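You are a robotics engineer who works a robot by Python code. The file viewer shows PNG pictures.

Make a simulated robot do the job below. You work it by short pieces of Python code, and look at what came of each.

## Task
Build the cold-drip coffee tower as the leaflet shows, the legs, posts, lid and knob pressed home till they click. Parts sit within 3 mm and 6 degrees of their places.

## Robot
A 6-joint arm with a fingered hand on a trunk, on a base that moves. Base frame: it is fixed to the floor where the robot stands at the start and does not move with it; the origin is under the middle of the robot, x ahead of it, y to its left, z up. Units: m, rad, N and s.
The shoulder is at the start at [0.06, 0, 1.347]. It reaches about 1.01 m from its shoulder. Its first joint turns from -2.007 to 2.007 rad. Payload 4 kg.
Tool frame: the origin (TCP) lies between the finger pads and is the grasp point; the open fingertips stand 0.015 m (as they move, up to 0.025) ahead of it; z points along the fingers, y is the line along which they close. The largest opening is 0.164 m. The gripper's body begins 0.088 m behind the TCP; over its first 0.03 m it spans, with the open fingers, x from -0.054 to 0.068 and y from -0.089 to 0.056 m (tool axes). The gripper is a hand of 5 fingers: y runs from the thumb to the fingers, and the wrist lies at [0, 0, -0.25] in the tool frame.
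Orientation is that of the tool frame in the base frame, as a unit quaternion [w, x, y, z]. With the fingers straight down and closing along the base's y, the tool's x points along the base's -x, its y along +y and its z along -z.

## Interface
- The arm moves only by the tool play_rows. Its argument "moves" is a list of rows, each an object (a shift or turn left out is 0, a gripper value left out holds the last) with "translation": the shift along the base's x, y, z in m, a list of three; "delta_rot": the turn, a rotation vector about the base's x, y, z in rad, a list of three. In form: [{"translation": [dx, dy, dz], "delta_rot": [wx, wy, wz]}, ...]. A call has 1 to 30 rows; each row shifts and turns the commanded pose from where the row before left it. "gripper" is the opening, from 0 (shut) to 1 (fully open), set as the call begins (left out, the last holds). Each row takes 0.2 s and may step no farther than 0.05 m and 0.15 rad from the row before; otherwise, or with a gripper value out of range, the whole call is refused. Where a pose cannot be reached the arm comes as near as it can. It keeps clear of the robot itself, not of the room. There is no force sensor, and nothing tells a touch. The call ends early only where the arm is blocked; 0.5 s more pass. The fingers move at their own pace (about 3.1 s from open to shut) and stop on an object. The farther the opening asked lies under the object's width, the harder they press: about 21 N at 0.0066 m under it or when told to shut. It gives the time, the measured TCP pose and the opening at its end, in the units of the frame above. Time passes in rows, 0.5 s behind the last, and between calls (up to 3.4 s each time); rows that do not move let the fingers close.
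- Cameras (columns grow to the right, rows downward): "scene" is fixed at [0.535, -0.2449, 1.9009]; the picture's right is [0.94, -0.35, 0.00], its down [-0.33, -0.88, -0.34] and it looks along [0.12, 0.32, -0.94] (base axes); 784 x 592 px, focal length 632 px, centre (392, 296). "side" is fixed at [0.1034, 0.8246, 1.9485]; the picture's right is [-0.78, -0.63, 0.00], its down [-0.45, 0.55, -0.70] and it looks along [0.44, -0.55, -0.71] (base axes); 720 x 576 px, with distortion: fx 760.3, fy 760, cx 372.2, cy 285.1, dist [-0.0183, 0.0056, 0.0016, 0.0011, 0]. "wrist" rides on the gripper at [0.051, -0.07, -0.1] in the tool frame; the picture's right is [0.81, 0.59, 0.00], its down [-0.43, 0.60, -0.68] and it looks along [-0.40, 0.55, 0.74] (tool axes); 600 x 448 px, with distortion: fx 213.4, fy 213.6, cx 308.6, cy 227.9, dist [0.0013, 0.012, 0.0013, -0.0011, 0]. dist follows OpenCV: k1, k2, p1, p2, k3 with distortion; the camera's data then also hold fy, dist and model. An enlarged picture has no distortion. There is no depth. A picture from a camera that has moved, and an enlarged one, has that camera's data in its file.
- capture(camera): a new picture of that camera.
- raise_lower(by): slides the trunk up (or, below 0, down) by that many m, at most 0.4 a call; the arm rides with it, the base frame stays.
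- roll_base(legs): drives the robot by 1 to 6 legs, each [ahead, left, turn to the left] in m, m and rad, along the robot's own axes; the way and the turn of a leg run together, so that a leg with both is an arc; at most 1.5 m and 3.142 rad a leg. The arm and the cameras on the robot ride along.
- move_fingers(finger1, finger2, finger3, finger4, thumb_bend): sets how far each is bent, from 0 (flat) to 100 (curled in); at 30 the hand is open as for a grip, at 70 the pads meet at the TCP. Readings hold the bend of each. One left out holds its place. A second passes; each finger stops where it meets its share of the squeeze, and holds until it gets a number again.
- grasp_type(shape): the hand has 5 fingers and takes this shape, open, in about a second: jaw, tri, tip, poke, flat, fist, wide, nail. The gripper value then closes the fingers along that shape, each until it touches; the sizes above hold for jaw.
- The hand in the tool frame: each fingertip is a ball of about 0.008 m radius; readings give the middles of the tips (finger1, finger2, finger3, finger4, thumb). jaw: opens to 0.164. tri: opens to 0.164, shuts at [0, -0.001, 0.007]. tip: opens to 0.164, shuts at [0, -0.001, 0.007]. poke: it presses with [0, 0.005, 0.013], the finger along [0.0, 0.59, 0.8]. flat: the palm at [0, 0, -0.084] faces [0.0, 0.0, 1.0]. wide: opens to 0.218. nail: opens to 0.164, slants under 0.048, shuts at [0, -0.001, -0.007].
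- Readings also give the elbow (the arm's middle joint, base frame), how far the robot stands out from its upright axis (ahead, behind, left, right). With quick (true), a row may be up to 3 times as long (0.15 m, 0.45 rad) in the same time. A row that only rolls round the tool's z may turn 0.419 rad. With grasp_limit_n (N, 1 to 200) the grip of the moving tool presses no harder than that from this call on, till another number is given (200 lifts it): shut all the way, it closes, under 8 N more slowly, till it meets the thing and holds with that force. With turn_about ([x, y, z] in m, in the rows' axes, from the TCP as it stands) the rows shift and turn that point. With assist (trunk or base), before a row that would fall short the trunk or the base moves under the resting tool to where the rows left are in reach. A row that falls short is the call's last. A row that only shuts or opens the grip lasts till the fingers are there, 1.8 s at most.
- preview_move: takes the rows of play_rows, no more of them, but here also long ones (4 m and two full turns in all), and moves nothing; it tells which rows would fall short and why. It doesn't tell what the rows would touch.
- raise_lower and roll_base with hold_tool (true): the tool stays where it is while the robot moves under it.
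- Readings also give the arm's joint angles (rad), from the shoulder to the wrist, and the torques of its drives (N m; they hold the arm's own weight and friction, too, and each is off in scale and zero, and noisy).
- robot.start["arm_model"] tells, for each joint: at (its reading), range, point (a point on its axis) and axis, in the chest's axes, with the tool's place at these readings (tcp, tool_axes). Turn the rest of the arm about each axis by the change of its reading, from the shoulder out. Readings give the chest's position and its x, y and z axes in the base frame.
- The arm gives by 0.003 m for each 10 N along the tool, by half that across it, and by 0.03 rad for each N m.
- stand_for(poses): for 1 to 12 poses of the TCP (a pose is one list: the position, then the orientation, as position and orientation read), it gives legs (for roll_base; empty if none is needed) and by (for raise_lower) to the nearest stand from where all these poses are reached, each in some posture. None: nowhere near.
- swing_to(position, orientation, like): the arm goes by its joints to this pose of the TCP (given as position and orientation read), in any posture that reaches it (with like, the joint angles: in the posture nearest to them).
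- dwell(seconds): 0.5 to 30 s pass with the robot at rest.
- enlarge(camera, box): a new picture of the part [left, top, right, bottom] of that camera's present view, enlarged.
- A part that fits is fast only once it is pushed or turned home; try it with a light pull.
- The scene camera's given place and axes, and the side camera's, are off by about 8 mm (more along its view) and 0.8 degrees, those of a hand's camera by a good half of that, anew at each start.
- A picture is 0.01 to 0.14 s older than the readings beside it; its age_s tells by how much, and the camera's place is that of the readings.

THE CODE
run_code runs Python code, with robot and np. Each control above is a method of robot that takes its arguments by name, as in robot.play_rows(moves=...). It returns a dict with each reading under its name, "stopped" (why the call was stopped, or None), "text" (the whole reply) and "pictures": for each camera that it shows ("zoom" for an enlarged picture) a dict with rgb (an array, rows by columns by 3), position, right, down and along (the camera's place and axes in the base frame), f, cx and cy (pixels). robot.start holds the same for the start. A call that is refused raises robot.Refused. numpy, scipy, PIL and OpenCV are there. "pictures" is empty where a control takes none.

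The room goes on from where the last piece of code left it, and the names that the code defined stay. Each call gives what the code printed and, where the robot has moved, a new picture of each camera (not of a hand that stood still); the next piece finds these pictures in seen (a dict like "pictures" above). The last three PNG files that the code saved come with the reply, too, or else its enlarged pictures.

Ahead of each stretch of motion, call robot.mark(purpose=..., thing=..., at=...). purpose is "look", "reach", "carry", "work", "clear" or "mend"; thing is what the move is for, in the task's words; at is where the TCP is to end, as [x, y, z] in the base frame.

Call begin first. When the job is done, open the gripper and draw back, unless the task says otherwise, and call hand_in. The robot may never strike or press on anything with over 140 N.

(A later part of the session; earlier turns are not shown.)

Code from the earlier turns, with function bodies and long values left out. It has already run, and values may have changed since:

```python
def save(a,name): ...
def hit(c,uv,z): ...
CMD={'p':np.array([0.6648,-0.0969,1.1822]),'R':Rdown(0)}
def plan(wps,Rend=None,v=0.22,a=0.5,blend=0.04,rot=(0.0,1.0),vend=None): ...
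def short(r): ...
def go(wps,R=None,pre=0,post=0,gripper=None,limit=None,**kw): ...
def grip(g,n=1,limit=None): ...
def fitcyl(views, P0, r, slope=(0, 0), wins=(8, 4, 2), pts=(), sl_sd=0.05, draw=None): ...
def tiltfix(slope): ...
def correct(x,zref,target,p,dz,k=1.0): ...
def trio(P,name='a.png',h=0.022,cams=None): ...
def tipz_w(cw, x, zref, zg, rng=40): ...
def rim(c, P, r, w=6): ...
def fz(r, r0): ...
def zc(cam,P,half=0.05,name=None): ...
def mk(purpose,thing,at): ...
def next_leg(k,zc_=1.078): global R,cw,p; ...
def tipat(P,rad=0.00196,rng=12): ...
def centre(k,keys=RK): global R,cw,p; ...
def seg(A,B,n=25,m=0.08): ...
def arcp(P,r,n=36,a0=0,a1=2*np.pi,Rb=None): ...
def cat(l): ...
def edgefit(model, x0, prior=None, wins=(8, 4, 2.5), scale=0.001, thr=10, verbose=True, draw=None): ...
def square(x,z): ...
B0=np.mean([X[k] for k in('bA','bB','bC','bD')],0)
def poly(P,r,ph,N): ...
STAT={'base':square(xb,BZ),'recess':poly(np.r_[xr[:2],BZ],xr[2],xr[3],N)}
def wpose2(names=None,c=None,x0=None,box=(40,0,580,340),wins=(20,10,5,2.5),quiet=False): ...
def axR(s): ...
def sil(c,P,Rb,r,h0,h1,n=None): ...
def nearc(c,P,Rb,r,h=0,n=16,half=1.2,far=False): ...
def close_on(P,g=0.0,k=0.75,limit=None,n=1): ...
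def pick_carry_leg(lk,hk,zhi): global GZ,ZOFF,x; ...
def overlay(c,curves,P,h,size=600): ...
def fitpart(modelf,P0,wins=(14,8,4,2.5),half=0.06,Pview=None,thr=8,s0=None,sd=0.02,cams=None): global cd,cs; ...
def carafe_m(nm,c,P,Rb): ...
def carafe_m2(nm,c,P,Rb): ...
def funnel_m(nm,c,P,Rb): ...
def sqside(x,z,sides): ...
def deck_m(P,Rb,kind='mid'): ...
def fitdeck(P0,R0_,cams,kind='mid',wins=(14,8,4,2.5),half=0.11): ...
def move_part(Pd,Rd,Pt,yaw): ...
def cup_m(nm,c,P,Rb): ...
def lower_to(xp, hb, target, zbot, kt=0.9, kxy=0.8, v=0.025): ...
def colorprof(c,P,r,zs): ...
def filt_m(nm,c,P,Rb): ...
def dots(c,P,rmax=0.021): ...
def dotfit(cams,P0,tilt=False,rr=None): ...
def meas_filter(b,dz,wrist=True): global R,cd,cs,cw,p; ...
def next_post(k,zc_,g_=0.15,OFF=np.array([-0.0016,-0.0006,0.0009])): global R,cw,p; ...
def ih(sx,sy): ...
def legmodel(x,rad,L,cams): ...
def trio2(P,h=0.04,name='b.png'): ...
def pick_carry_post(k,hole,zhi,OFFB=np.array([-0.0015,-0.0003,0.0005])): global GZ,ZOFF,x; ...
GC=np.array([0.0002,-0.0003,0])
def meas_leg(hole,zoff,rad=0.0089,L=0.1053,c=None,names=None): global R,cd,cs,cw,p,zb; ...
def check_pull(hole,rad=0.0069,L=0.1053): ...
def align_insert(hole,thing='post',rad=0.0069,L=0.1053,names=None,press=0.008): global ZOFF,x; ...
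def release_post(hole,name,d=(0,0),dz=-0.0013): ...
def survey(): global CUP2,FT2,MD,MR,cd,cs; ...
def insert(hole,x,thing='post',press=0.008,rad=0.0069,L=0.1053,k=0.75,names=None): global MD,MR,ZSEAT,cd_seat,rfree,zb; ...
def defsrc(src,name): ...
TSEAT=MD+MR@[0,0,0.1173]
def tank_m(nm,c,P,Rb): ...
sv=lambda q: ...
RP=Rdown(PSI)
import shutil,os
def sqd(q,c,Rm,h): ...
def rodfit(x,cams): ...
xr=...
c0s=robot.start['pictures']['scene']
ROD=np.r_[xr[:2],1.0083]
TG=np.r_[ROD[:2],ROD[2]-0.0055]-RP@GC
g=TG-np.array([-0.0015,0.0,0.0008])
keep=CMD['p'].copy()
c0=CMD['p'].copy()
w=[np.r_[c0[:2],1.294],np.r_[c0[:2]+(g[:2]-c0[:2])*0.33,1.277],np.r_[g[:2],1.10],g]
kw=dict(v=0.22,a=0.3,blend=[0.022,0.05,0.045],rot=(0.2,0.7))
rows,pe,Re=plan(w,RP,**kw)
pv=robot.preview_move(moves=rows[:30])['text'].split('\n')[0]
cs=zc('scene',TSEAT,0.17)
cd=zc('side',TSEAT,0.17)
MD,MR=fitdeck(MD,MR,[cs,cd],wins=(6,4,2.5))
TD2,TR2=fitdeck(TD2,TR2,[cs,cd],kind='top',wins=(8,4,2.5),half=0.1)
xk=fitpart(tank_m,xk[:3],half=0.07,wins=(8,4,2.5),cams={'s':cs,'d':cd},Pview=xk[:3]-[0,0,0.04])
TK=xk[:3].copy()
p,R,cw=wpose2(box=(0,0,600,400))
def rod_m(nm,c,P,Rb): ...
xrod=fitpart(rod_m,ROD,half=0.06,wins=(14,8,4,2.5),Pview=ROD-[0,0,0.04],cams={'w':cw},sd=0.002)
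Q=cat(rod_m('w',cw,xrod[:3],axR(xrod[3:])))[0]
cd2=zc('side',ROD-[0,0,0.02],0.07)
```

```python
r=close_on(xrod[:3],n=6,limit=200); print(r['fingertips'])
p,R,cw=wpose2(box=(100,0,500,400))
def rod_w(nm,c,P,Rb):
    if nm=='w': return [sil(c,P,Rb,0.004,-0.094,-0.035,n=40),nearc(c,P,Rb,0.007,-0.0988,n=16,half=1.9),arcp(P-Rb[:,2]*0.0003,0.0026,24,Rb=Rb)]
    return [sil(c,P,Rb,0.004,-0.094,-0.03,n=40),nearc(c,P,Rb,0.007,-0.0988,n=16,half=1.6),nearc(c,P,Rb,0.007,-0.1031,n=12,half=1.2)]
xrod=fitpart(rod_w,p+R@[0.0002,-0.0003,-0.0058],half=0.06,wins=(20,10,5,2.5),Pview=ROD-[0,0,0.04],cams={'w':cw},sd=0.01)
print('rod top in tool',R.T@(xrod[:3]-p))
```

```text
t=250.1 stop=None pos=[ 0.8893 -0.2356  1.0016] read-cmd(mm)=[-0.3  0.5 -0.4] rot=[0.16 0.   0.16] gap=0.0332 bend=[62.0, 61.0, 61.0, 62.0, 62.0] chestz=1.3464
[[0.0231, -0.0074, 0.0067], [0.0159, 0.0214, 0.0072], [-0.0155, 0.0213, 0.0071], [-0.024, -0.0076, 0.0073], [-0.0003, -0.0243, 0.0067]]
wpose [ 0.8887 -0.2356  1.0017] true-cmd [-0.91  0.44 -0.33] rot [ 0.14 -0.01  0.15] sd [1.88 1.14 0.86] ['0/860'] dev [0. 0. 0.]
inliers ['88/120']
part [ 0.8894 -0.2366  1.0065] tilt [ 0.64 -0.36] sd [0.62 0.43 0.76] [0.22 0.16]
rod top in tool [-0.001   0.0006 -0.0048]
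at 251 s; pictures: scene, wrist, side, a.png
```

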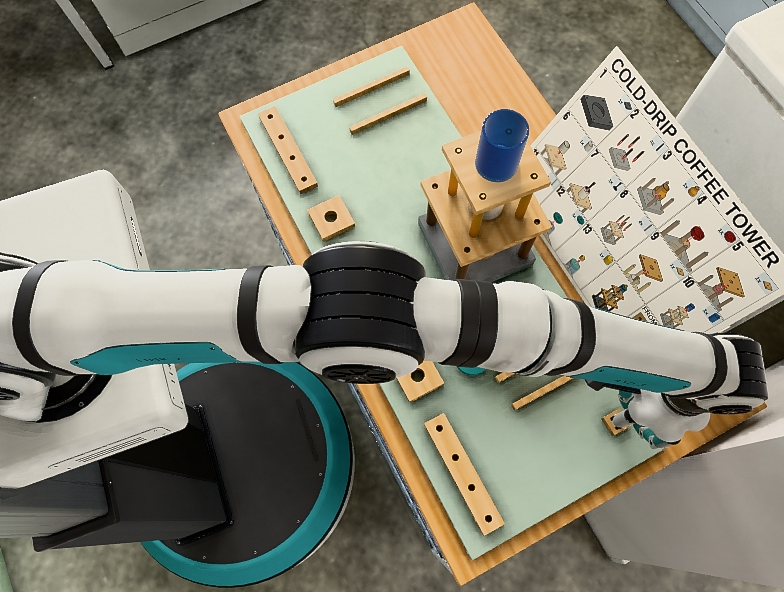

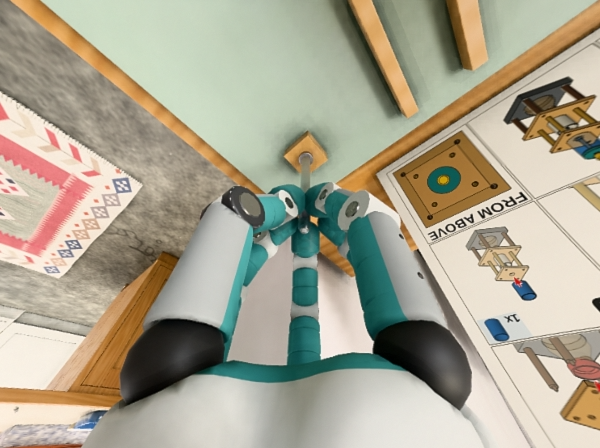

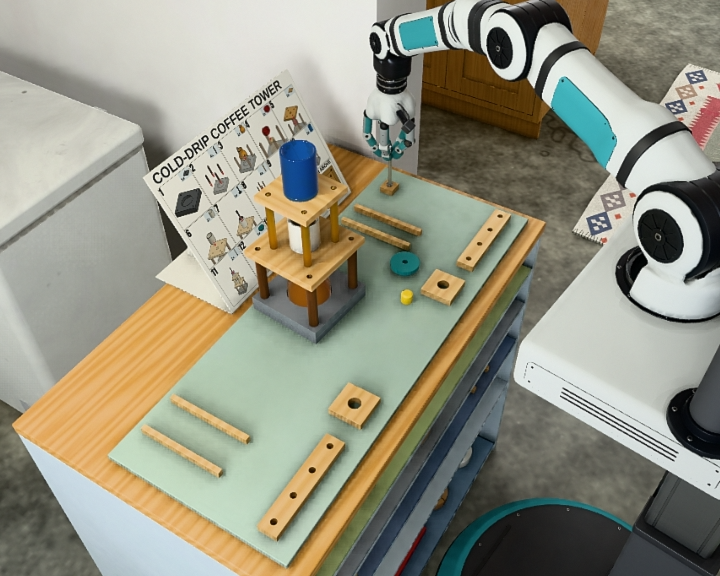

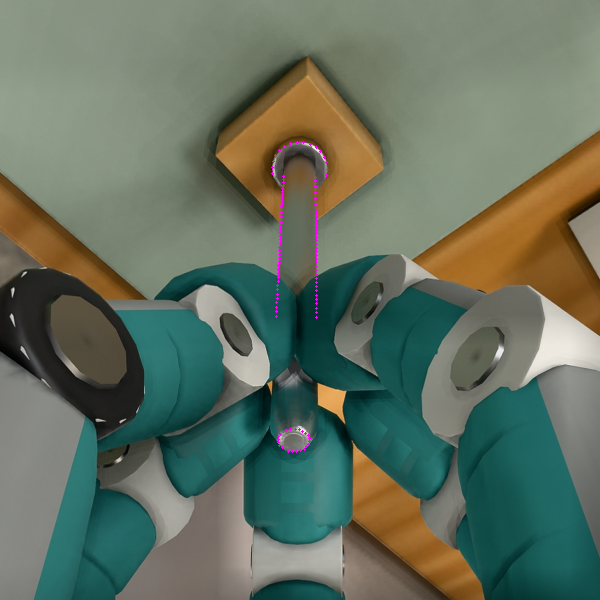

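```python
r=robot.capture(camera='wrist'); print({k:r[k] for k in r if k in('finger_gap','fingertips','bend','position')})
if 'finger_gap' in r: assert r['finger_gap']<0.012
mk('carry','steel rod',np.r_[TK[:2],1.2607])
r=robot.raise_lower(by=0.075); last=r; print(r['stopped'],r['position'],r['chest position'],r['finger_gap'],r['fingertips'])
CMD['p']=CMD['p']+[0,0,0.075]; print(short(r))
p,R,cw=wpose2(box=(100,0,500,400))
cs2=zc('scene',p-[0,0,0.06],0.075); cd2=zc('side',p-[0,0,0.06],0.075)
xrod=fitpart(rod_w,p+R@[-0.0005,0,-0.0055],half=0.07,wins=(20,10,5,2.5),Pview=p-[0,0,0.055],cams={'w':cw,'s':cs2,'d':cd2},sd=0.02)
print('rod top in tool',R.T@(xrod[:3]-p))
trio(xrod[:3]+axR(xrod[3:])[:,2]*-0.107,'b.png',0.016,(cw,cs2,cd2))
```

```text
{}
None [0.8889, -0.2372, 1.076] [0.1662, 0.0346, 1.4217] 0.0001 [[0.0068, -0.002, 0.0089], [0.0054, 0.0077, 0.0072], [-0.005, 0.0079, 0.0076], [-0.0091, -0.0032, 0.0087], [-0.0001, -0.0083, 0.006]]
t=252.3 stop=None pos=[ 0.8889 -0.2372  1.076 ] read-cmd(mm)=[-0.7 -1.1 -1. ] rot=[0.16 0.17 0.16] gap=0.0001 bend=[68.0, 69.0, 68.0, 68.0, 70.0] chestz=1.4217
wpose [ 0.8884 -0.2371  1.0761] true-cmd [-1.26 -0.97 -0.9 ] rot [0.18 0.13 0.16] sd [1.73 1.16 0.87] ['0/860'] dev [0. 0. 0.]
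inliers ['79/120', '6/108', '88/108']
part [ 0.8923 -0.2392  1.0784] tilt [1.52 0.77] sd [0.15 0.12 0.19] [0.09 0.07]
rod top in tool [-0.0023  0.0038 -0.0023]
at 252 s; pictures: scene, wrist, side, a.png, b.png
```

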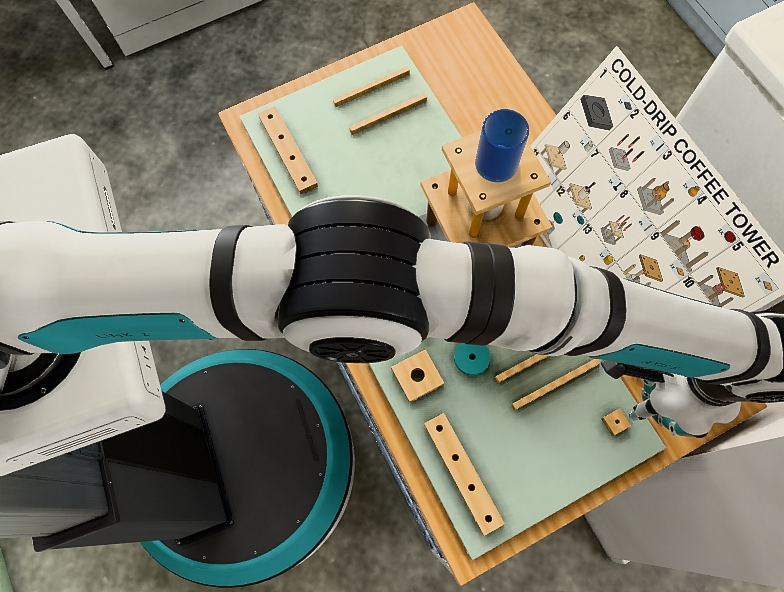

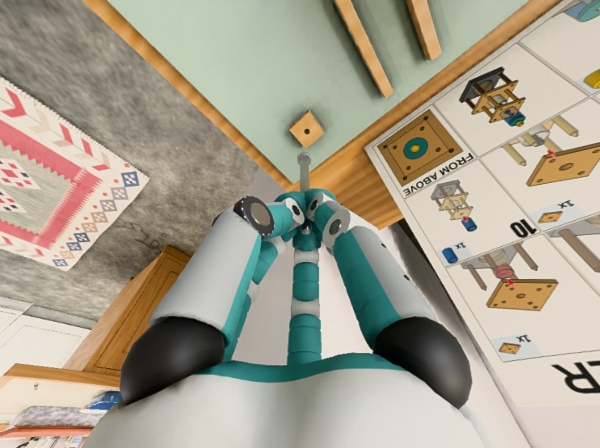

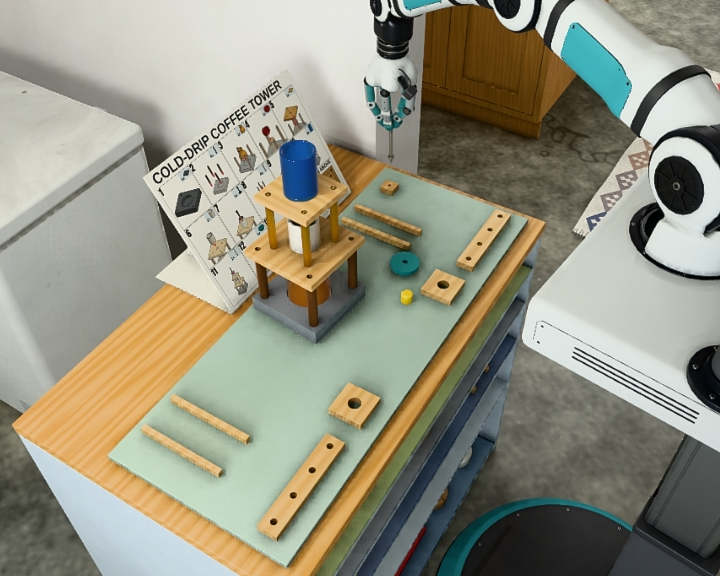

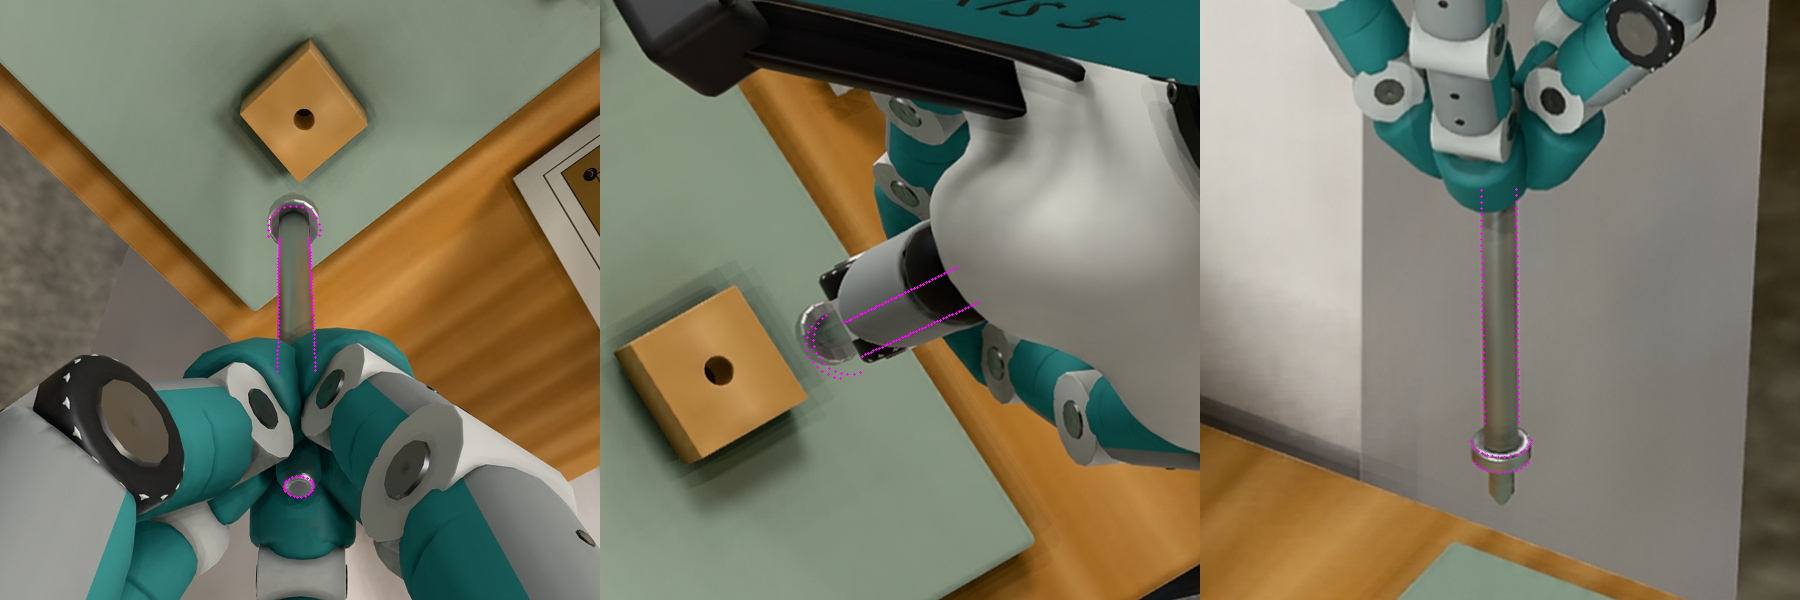

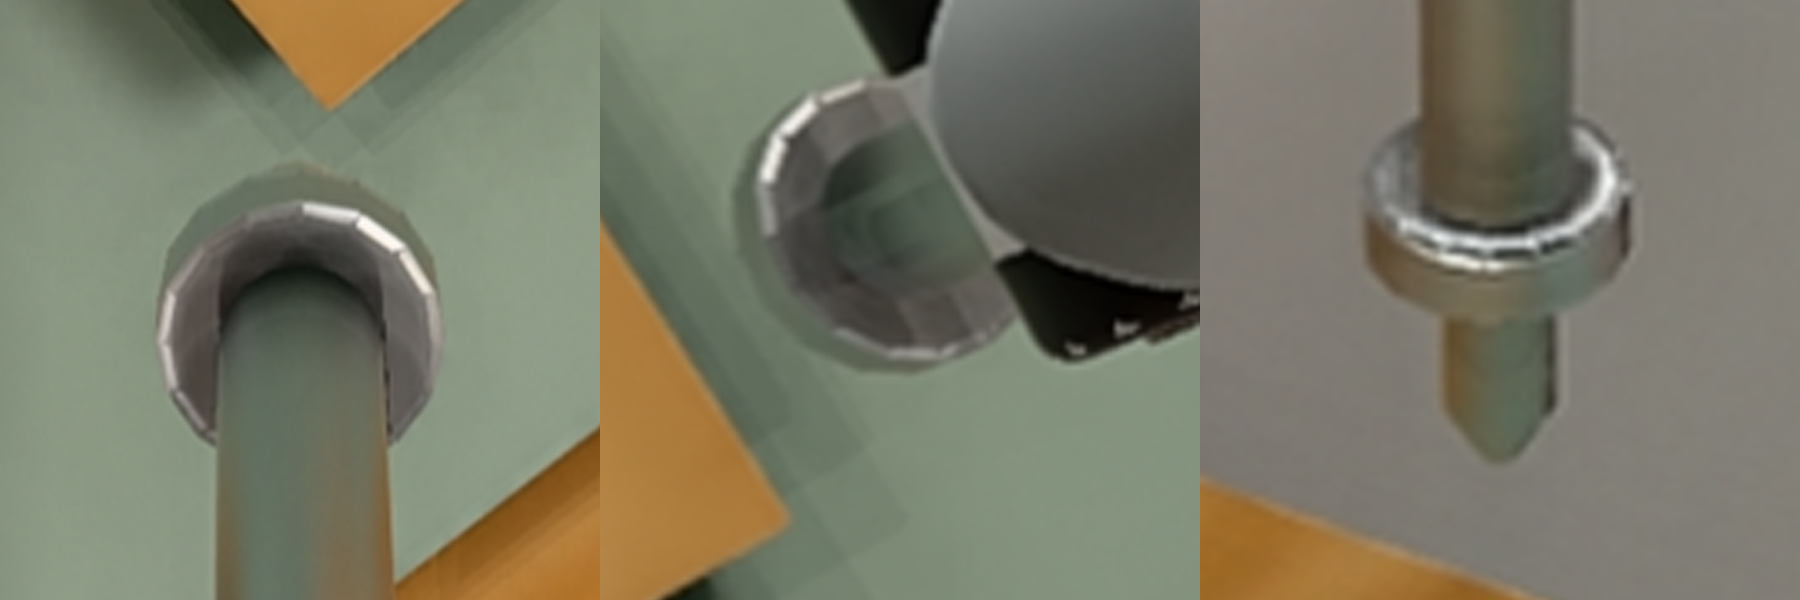

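```python
def rod_all(nm,c,P,Rb,parts=('sil','collar','top')):
    l=[]
    if nm=='w':
        l=[sil(c,P,Rb,0.004,-0.094,-0.05,n=30),nearc(c,P,Rb,0.007,-0.0988,n=20,half=1.9),arcp(P-Rb[:,2]*0.0003,0.0026,24,Rb=Rb)]
    else:
        l=[sil(c,P,Rb,0.004,-0.094,-0.03,n=40),nearc(c,P,Rb,0.007,-0.0988,n=16,half=1.6),nearc(c,P,Rb,0.007,-0.1031,n=12,half=1.2)]
        if nm=='d': l.append(sil(c,P,Rb,0.003,-0.111,-0.108,n=4))
    return l
def fitrod(cams,P0,s0=np.zeros(2),wins=(10,6,4,2.5),model=rod_all,sp=0.0008,ss=0.02,view=0.055,half=0.07):
    m=lambda x:[(c,)+cat(model(nm,c,x[:3],axR(x[3:5]))) for nm,c in cams.items()]
    x=edgefit(m,np.r_[P0,s0],prior=lambda x:np.r_[(x[:3]-P0)/sp,(x[3:5]-s0)/ss],wins=wins,scale=[1e-3]*3+[1e-2]*2,thr=8)
    ax=axR(x[3:])[:,2]
    print('rod top',np.round(x[:3],4),'tilt',np.round(np.degrees(x[3:5]),2),'in tool',np.round(R.T@(x[:3]-p)*1000,2),'axis in tool',np.round(np.degrees((R.T@ax)[:2]),2),'sd',np.round(edgefit.sd[:3]*1000,2),np.round(np.degrees(edgefit.sd[3:]),2))
    save(np.hstack([overlay(c,[Q],x[:3]-ax*view,half) for c,Q,T in m(x)]),'a.png')
    save(np.hstack([overlay(c,[Q],x[:3]-ax*0.103,0.016) for c,Q,T in m(x)]),'b.png')
    return x
for s0 in [(0,0),(0.01,0),(0,0.01),(-0.01,0),(0,-0.01)]:
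    xrod=fitrod({'w':cw,'s':cs2,'d':cd2},p+R@[-0.0005,0.0003,-0.0055],np.array(s0,float))
xrod=fitrod({'w':cw},p+R@[-0.0005,0.0003,-0.0055])
xrod=fitrod({'w':cw,'s':cs2,'d':cd2},xrod[:3],xrod[3:])
```

```text
inliers ['74/104', '9/108', '96/116']
rod top [ 0.8924 -0.2392  1.0783] tilt [1.63 0.68] in tool [-2.39  3.87 -2.2 ] axis in tool [0.77 1.54] sd [0.14 0.11 0.18] [0.09 0.07]
inliers ['72/104', '7/108', '97/116']
rod top [ 0.8924 -0.2393  1.0783] tilt [1.65 0.66] in tool [-2.41  3.89 -2.18] axis in tool [0.75 1.56] sd [0.14 0.11 0.17] [0.09 0.07]
inliers ['72/104', '9/108', '96/116']
rod top [ 0.8923 -0.2392  1.0783] tilt [1.61 0.69] in tool [-2.36  3.83 -2.25] axis in tool [0.79 1.52] sd [0.14 0.11 0.17] [0.09 0.07]
inliers ['76/104', '7/108', '96/116']
rod top [ 0.8923 -0.2392  1.0783] tilt [1.6  0.69] in tool [-2.36  3.83 -2.25] axis in tool [0.79 1.52] sd [0.14 0.11 0.17] [0.09 0.07]
inliers ['27/104', '19/108', '82/116']
rod top [ 0.8903 -0.2378  1.0809] tilt [ 1.37 -0.13] in tool [-0.81  1.91 -4.78] axis in tool [-0.02  1.23] sd [0.18 0.13 0.21] [0.1  0.08]
inliers ['82/104']
rod top [ 0.8908 -0.2382  1.0802] tilt [1.61 0.77] in tool [-1.26  2.41 -4.08] axis in tool [0.86 1.52] sd [0.65 0.45 0.79] [0.24 0.16]
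inliers ['73/104', '7/108', '96/116']
rod top [ 0.8924 -0.2393  1.0783] tilt [1.65 0.66] in tool [-2.4   3.88 -2.19] axis in tool [0.75 1.55] sd [0.14 0.11 0.17] [0.09 0.07]
at 252 s; pictures: a.png, b.png
```

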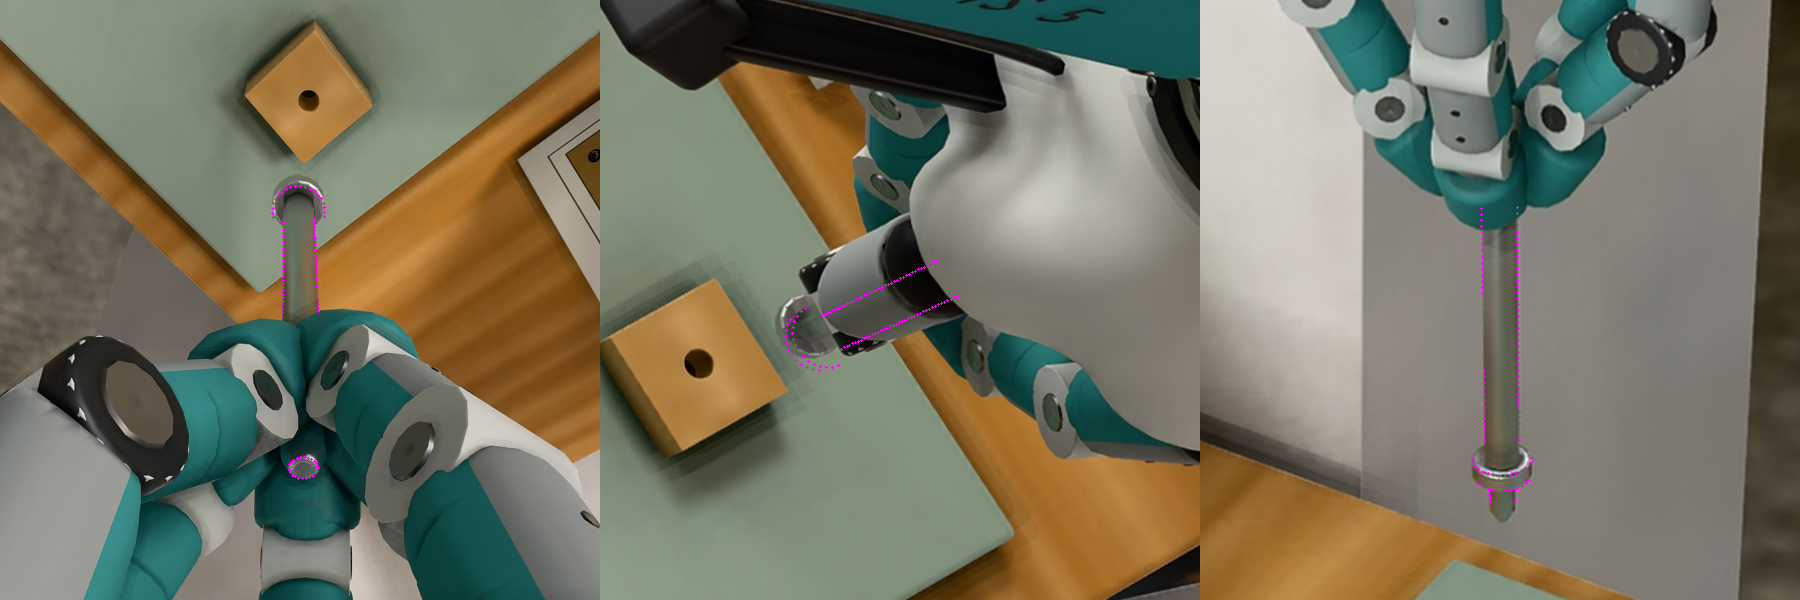

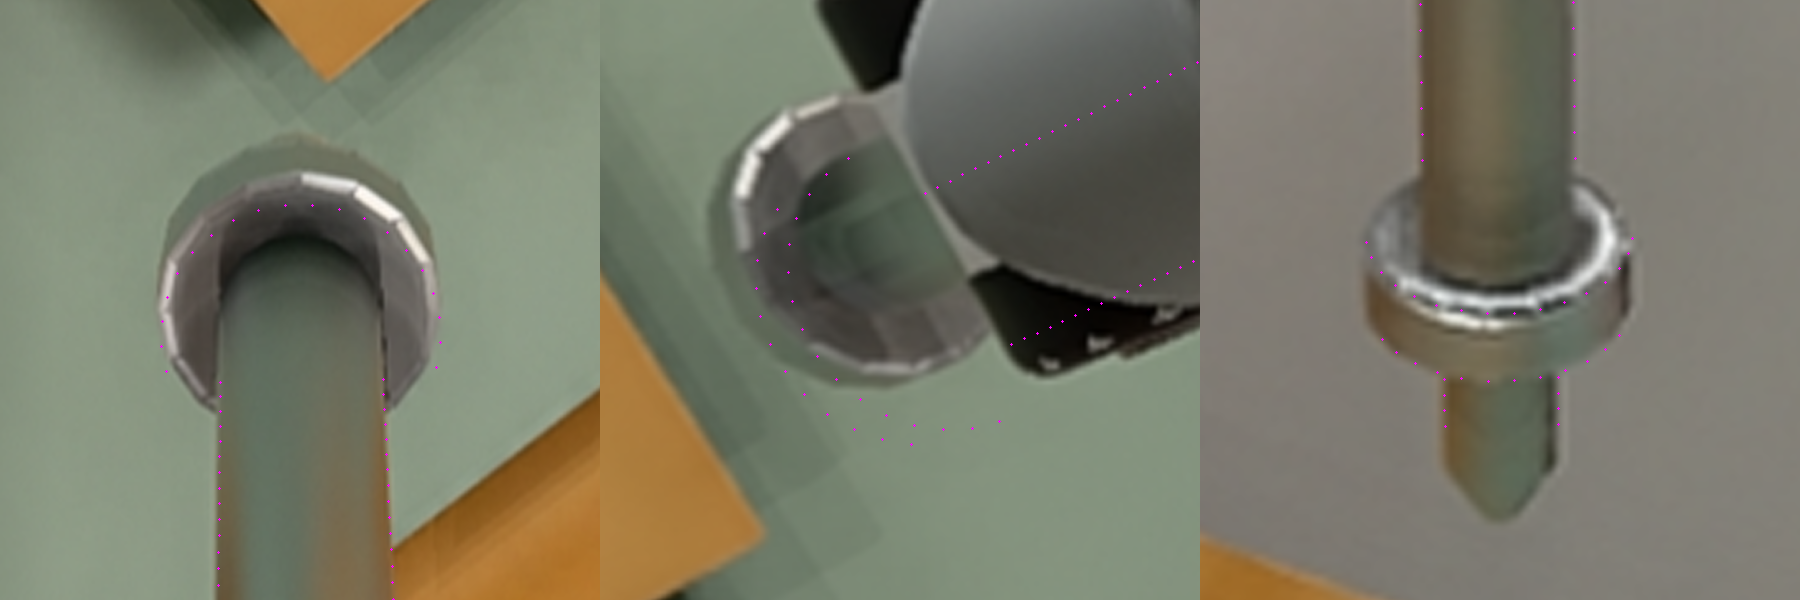

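```python
xw=fitrod({'w':cw},p+R@[-0.0005,0.0003,-0.0055])
xs=fitrod({'s':cs2,'d':cd2},xw[:3]+[-0.0005,0.0005,0.0005],xw[3:],wins=(14,8,4,2.5),sp=0.0015,ss=0.01)
RT_=R.T@(xw[:3]-p); RA_=R.T@axR(xw[3:])[:,2]
dR=tiltfix(xw[3:5]*0.9); Rn=dR@R; Rc=dR@CMD['R']
ph=np.r_[TK[:2],TK[2]+0.1031]-Rn@RT_; g=ph-np.array([-0.0014,0.0004,0.0008]); c0=CMD['p'].copy()
L_=lambda t,z:np.r_[c0[:2]+(g[:2]-c0[:2])*t,z]
w=[L_(0.02,1.16),L_(0.62,1.385),L_(1,1.392),g]; kw=dict(v=0.2,a=0.3,blend=[0.06,0.06,0.03],rot=(0.1,0.7))
rows,pe,Re=plan(w,Rc,**kw); print(len(rows),robot.preview_move(moves=rows[:30])['text'].split('\n')[0])
Q=c0+np.cumsum([r_['translation'] for r_ in rows],0)
for q in Q: print(np.round(q,3),'tip z',round(q[2]-0.112,3),'from axis',round(np.linalg.norm((q-TK)[:2]),3))
```

```text
inliers ['82/104']
rod top [ 0.8908 -0.2382  1.0802] tilt [1.61 0.77] in tool [-1.26  2.41 -4.08] axis in tool [0.86 1.52] sd [0.65 0.45 0.79] [0.24 0.16]
inliers ['13/108', '75/116']
rod top [ 0.8937 -0.241   1.0859] tilt [ 3.4  -1.95] in tool [-4.15  5.1  -9.84] axis in tool [-1.94  3.16] sd [0.36 0.37 0.23] [0.25 0.26]
18 every row is in reach
[ 0.889 -0.236  1.083] tip z 0.971 from axis 0.372
[ 0.889 -0.234  1.1  ] tip z 0.988 from axis 0.37
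[ 0.888 -0.229  1.129] tip z 1.017 from axis 0.365
[ 0.884 -0.216  1.164] tip z 1.052 from axis 0.351
[ 0.879 -0.193  1.196] tip z 1.084 from axis 0.328
[ 0.872 -0.167  1.224] tip z 1.112 from axis 0.301
[ 0.865 -0.14   1.252] tip z 1.14 from axis 0.273
[ 0.859 -0.113  1.28 ] tip z 1.168 from axis 0.245
[ 0.852 -0.086  1.308] tip z 1.196 from axis 0.217
[ 0.845 -0.059  1.336] tip z 1.224 from axis 0.19
[ 0.838 -0.03   1.362] tip z 1.25 from axis 0.16
[0.829 0.004 1.38 ] tip z 1.268 from axis 0.125
[0.82  0.041 1.387] tip z 1.275 from axis 0.087
[0.811 0.079 1.39 ] tip z 1.278 from axis 0.047
[0.801 0.116 1.386] tip z 1.274 from axis 0.01
[0.799 0.126 1.361] tip z 1.249 from axis 0.001
[0.799 0.126 1.343] tip z 1.231 from axis 0.001
[0.799 0.126 1.338] tip z 1.226 from axis 0.001
at 252 s; pictures: scene, wrist, side, a.png, b.png
```

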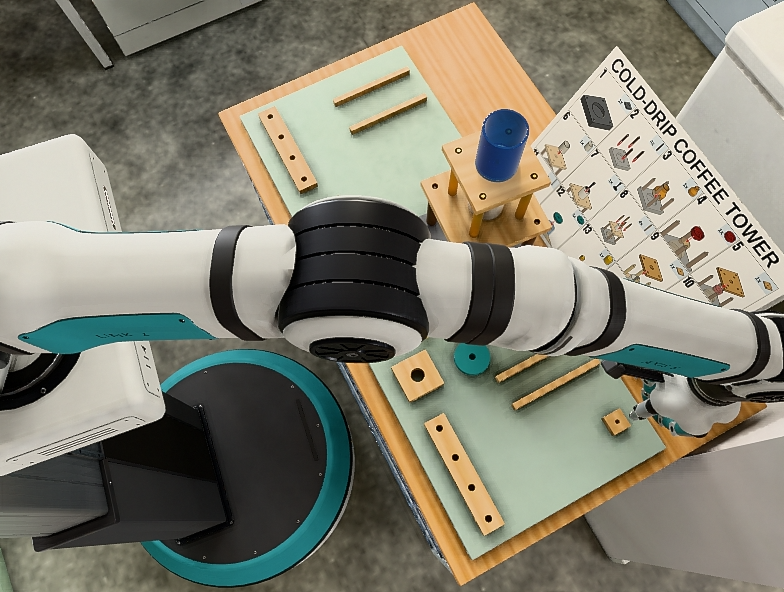

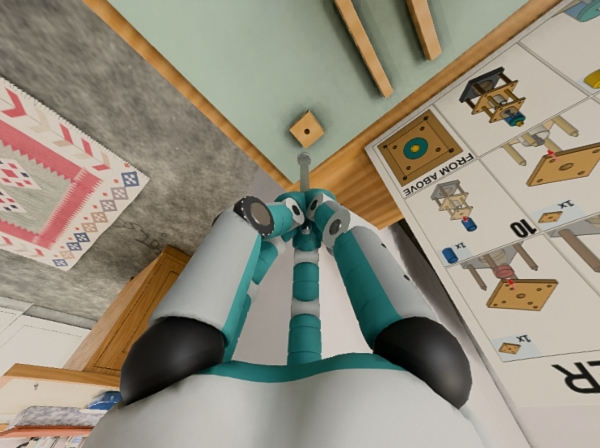

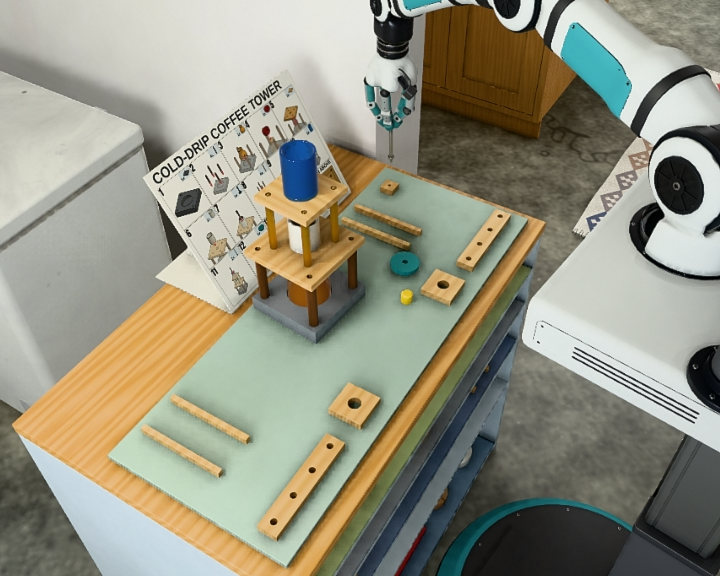

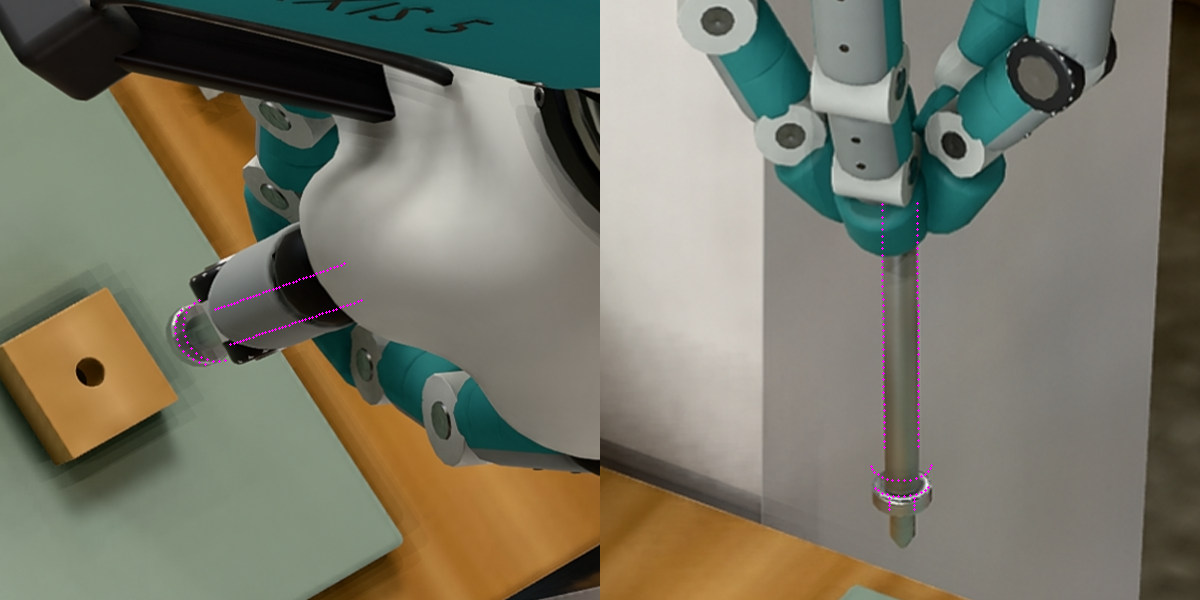

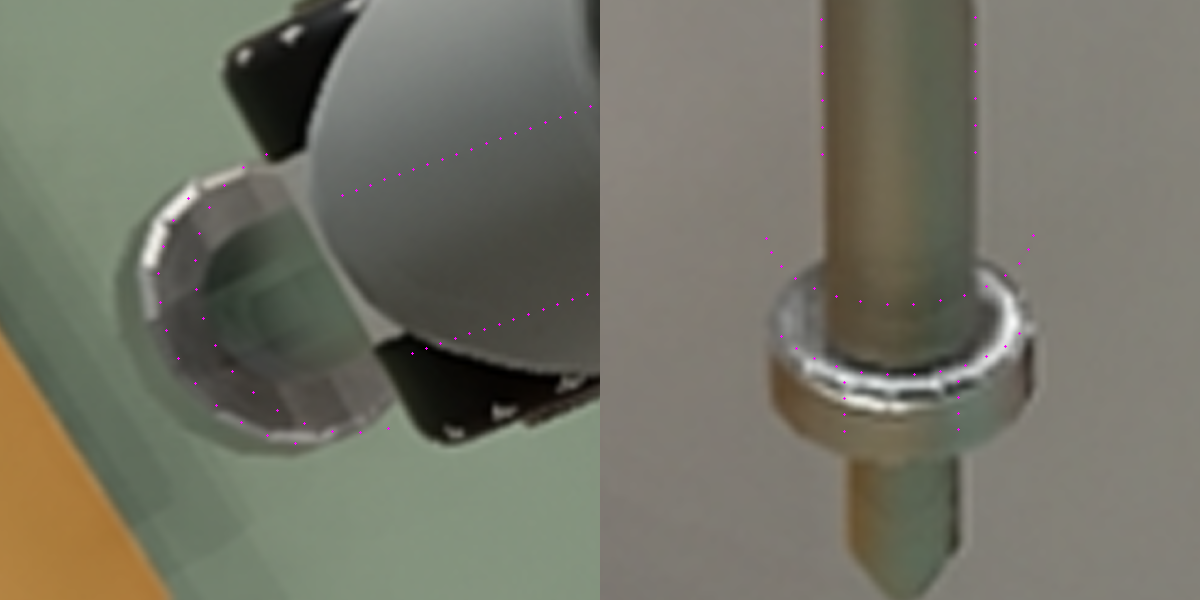

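```python
r=go(w,Rc,post=1,**kw); print(r['fingertips'])
p,R,cw=wpose2(box=(0,0,600,400))
cs2=zc('scene',p-[0,0,0.08],0.1); cd2=zc('side',p-[0,0,0.08],0.1)
a0=R@RA_
xw=fitrod({'w':cw},p+R@RT_,a0[:2]/a0[2])
xrod=fitrod({'w':cw,'s':cs2,'d':cd2},xw[:3],xw[3:],view=0.07,half=0.08)
```

```text
t=257.0 stop=None pos=[0.7981 0.125  1.3389] read-cmd(mm)=[-0.7 -1.   1.3] rot=[0.23 0.25 0.08] gap=0.0001 bend=[68.0, 70.0, 68.0, 68.0, 70.0] chestz=1.4214
[[0.0073, -0.0024, 0.0102], [0.0054, 0.0077, 0.0072], [-0.0062, 0.0078, 0.0078], [-0.0081, -0.0025, 0.0096], [-0.0001, -0.0083, 0.006]]
wpose [0.7974 0.1257 1.3393] true-cmd [-1.41 -0.37  1.64] rot [0.16 0.06 0.12] sd [0.08 0.06 0.1 ] ['363/860'] dev [-0.4  0.7 -0.5]
inliers ['93/104']
rod top [0.7995 0.1244 1.3437] tilt [-0.08 -0.69] in tool [-1.32  2.13 -4.35] axis in tool [0.09 1.31] sd [0.5  0.33 0.59] [0.17 0.12]
inliers ['84/104', '79/108', '86/116']
rod top [0.7987 0.1249 1.3446] tilt [-0.46 -0.49] in tool [-0.77  1.41 -5.25] axis in tool [0.31 0.94] sd [0.09 0.07 0.08] [0.07 0.05]
at 257 s; pictures: scene, wrist, side, a.png, b.png
```

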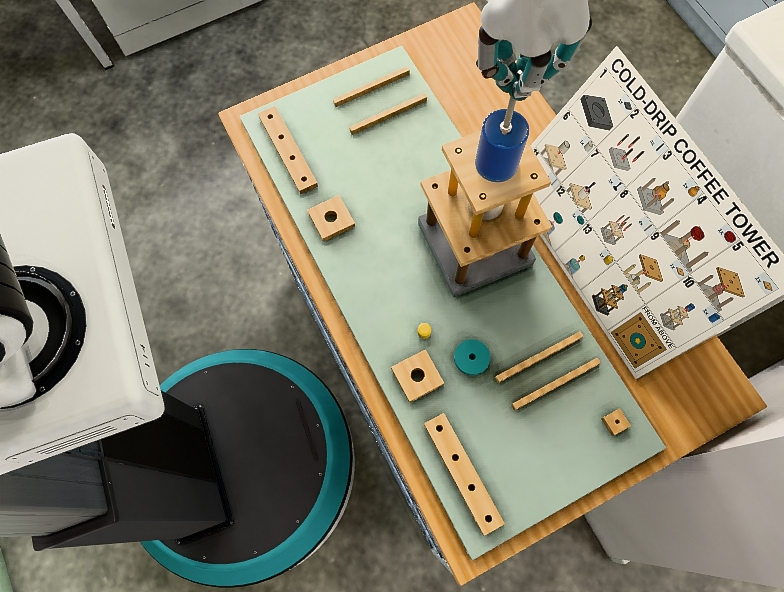

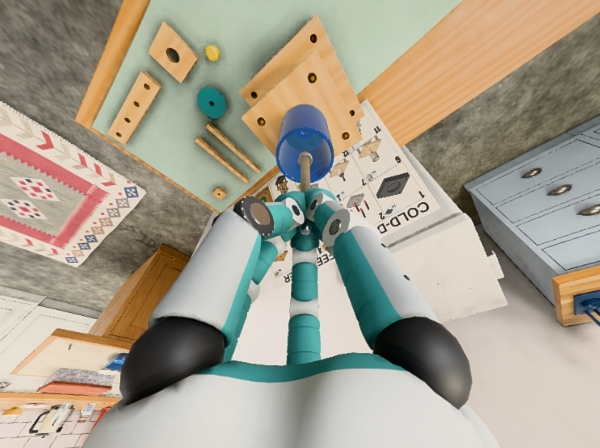

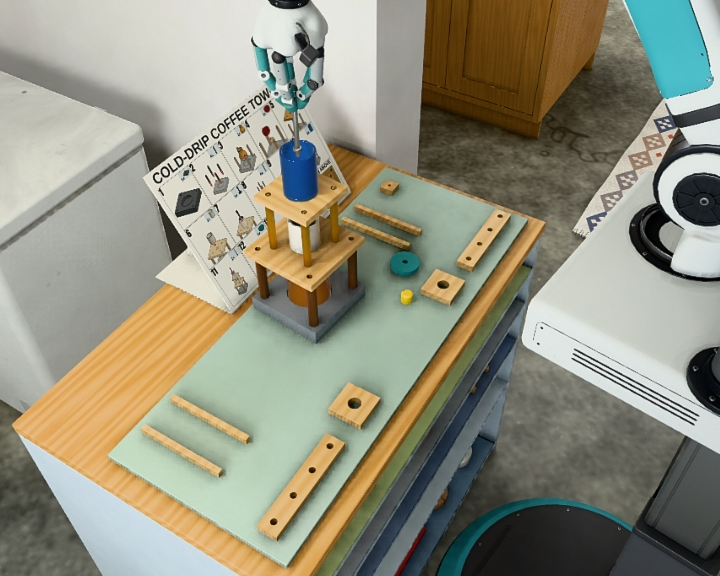

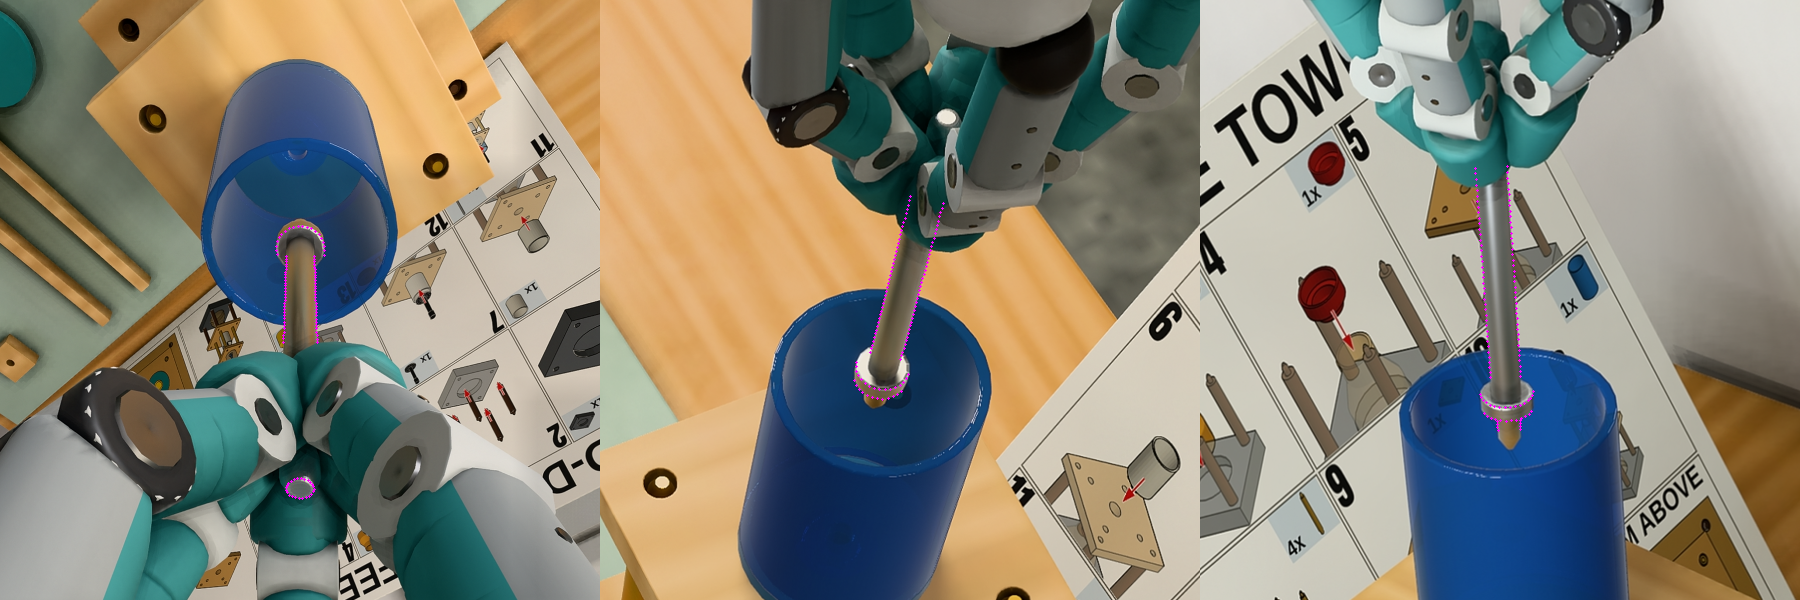

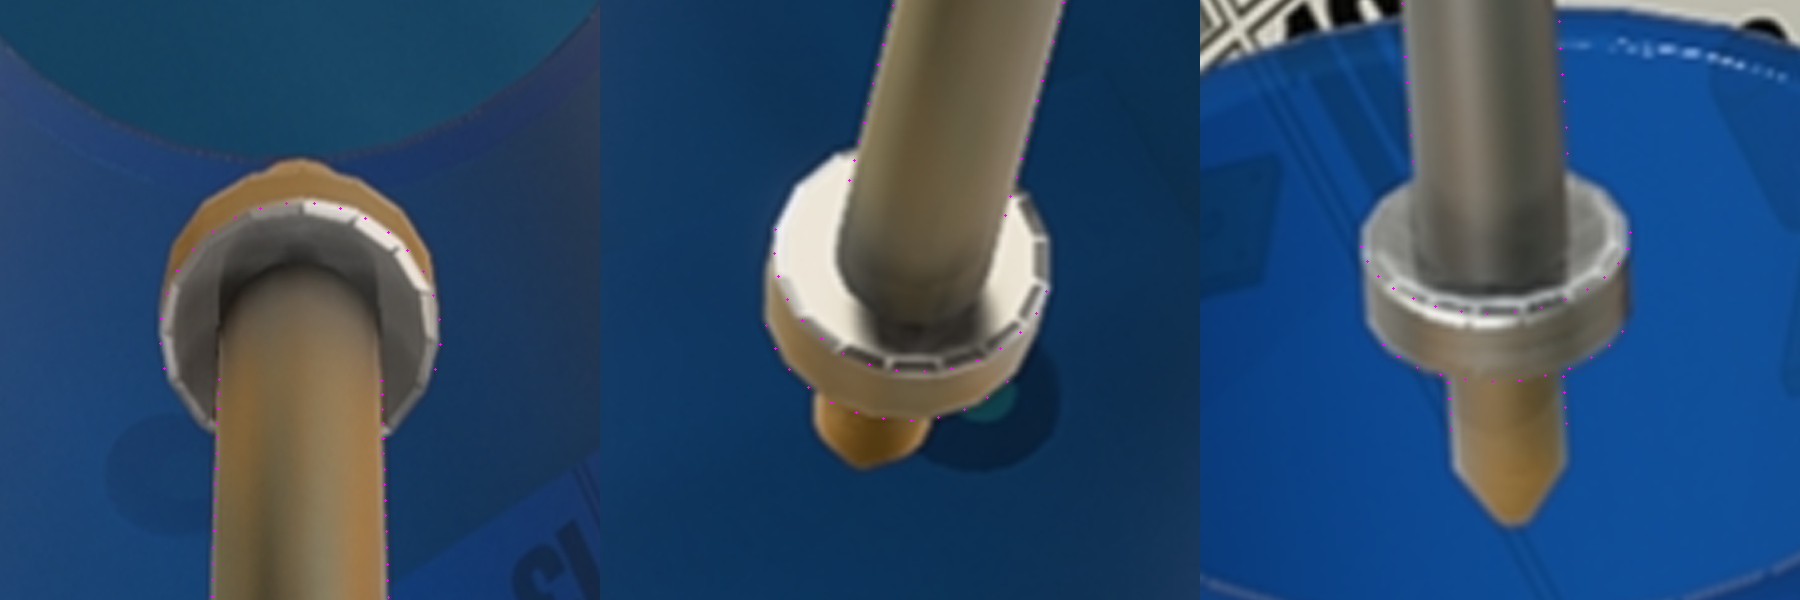

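```python
RT_=R.T@(xrod[:3]-p); RA_=R.T@axR(xrod[3:])[:,2]
FLOOR=np.r_[0.79985,0.1253,TD2[2]+0.004]
rfree=last
r=lower_to(xrod,-0.117,FLOOR,FLOOR[2]+0.003,kt=0.9,kxy=0.8,v=0.06); print('N',fz(r,rfree))
p,R,cw=wpose2(box=(0,0,600,400))
cs2=zc('scene',p-[0,0,0.05],0.1); cd2=zc('side',p-[0,0,0.05],0.1)
def rod_in(nm,c,P,Rb):
    if nm=='w': return [sil(c,P,Rb,0.004,-0.085,-0.05,n=30),arcp(P-Rb[:,2]*0.0003,0.0026,24,Rb=Rb)]
    return [sil(c,P,Rb,0.004,-0.075 if nm=='s' else -0.06,-0.028,n=40)]
a0=R@RA_
xrod=fitrod({'w':cw,'s':cs2,'d':cd2},p+R@RT_,a0[:2]/a0[2],model=rod_in,sp=0.0004,ss=0.005,view=0.05,half=0.08,wins=(8,4,2.5))
tip=xrod[:3]-0.117*axR(xrod[3:])[:,2]; print('tip - hole mm',np.round((tip-FLOOR)*1000,2))
```

```text
t=258.9 stop=None pos=[0.7994 0.1257 1.2773] read-cmd(mm)=[-0.4 -0.7  0.9] rot=[-0.07  0.07  0.08] gap=0.0001 bend=[68.0, 70.0, 68.0, 68.0, 70.0] chestz=1.4214
N [-1.3 -0.2]
wpose [0.7987 0.1263 1.2766] true-cmd [-1.09 -0.07  0.21] rot [ 0.05 -0.07  0.11] sd [0.06 0.04 0.09] ['316/860'] dev [-0.2  0.4 -0.6]
inliers ['75/84', '50/80', '64/80']
rod top [0.8001 0.1258 1.2818] tilt [-0.06  0.23] in tool [-0.63  1.46 -5.15] axis in tool [0.47 1.08] sd [0.16 0.12 0.2 ] [0.15 0.11]
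tip - hole mm [ 0.33 -0.01  1.47]
at 259 s; pictures: scene, wrist, side, a.png, b.png
```

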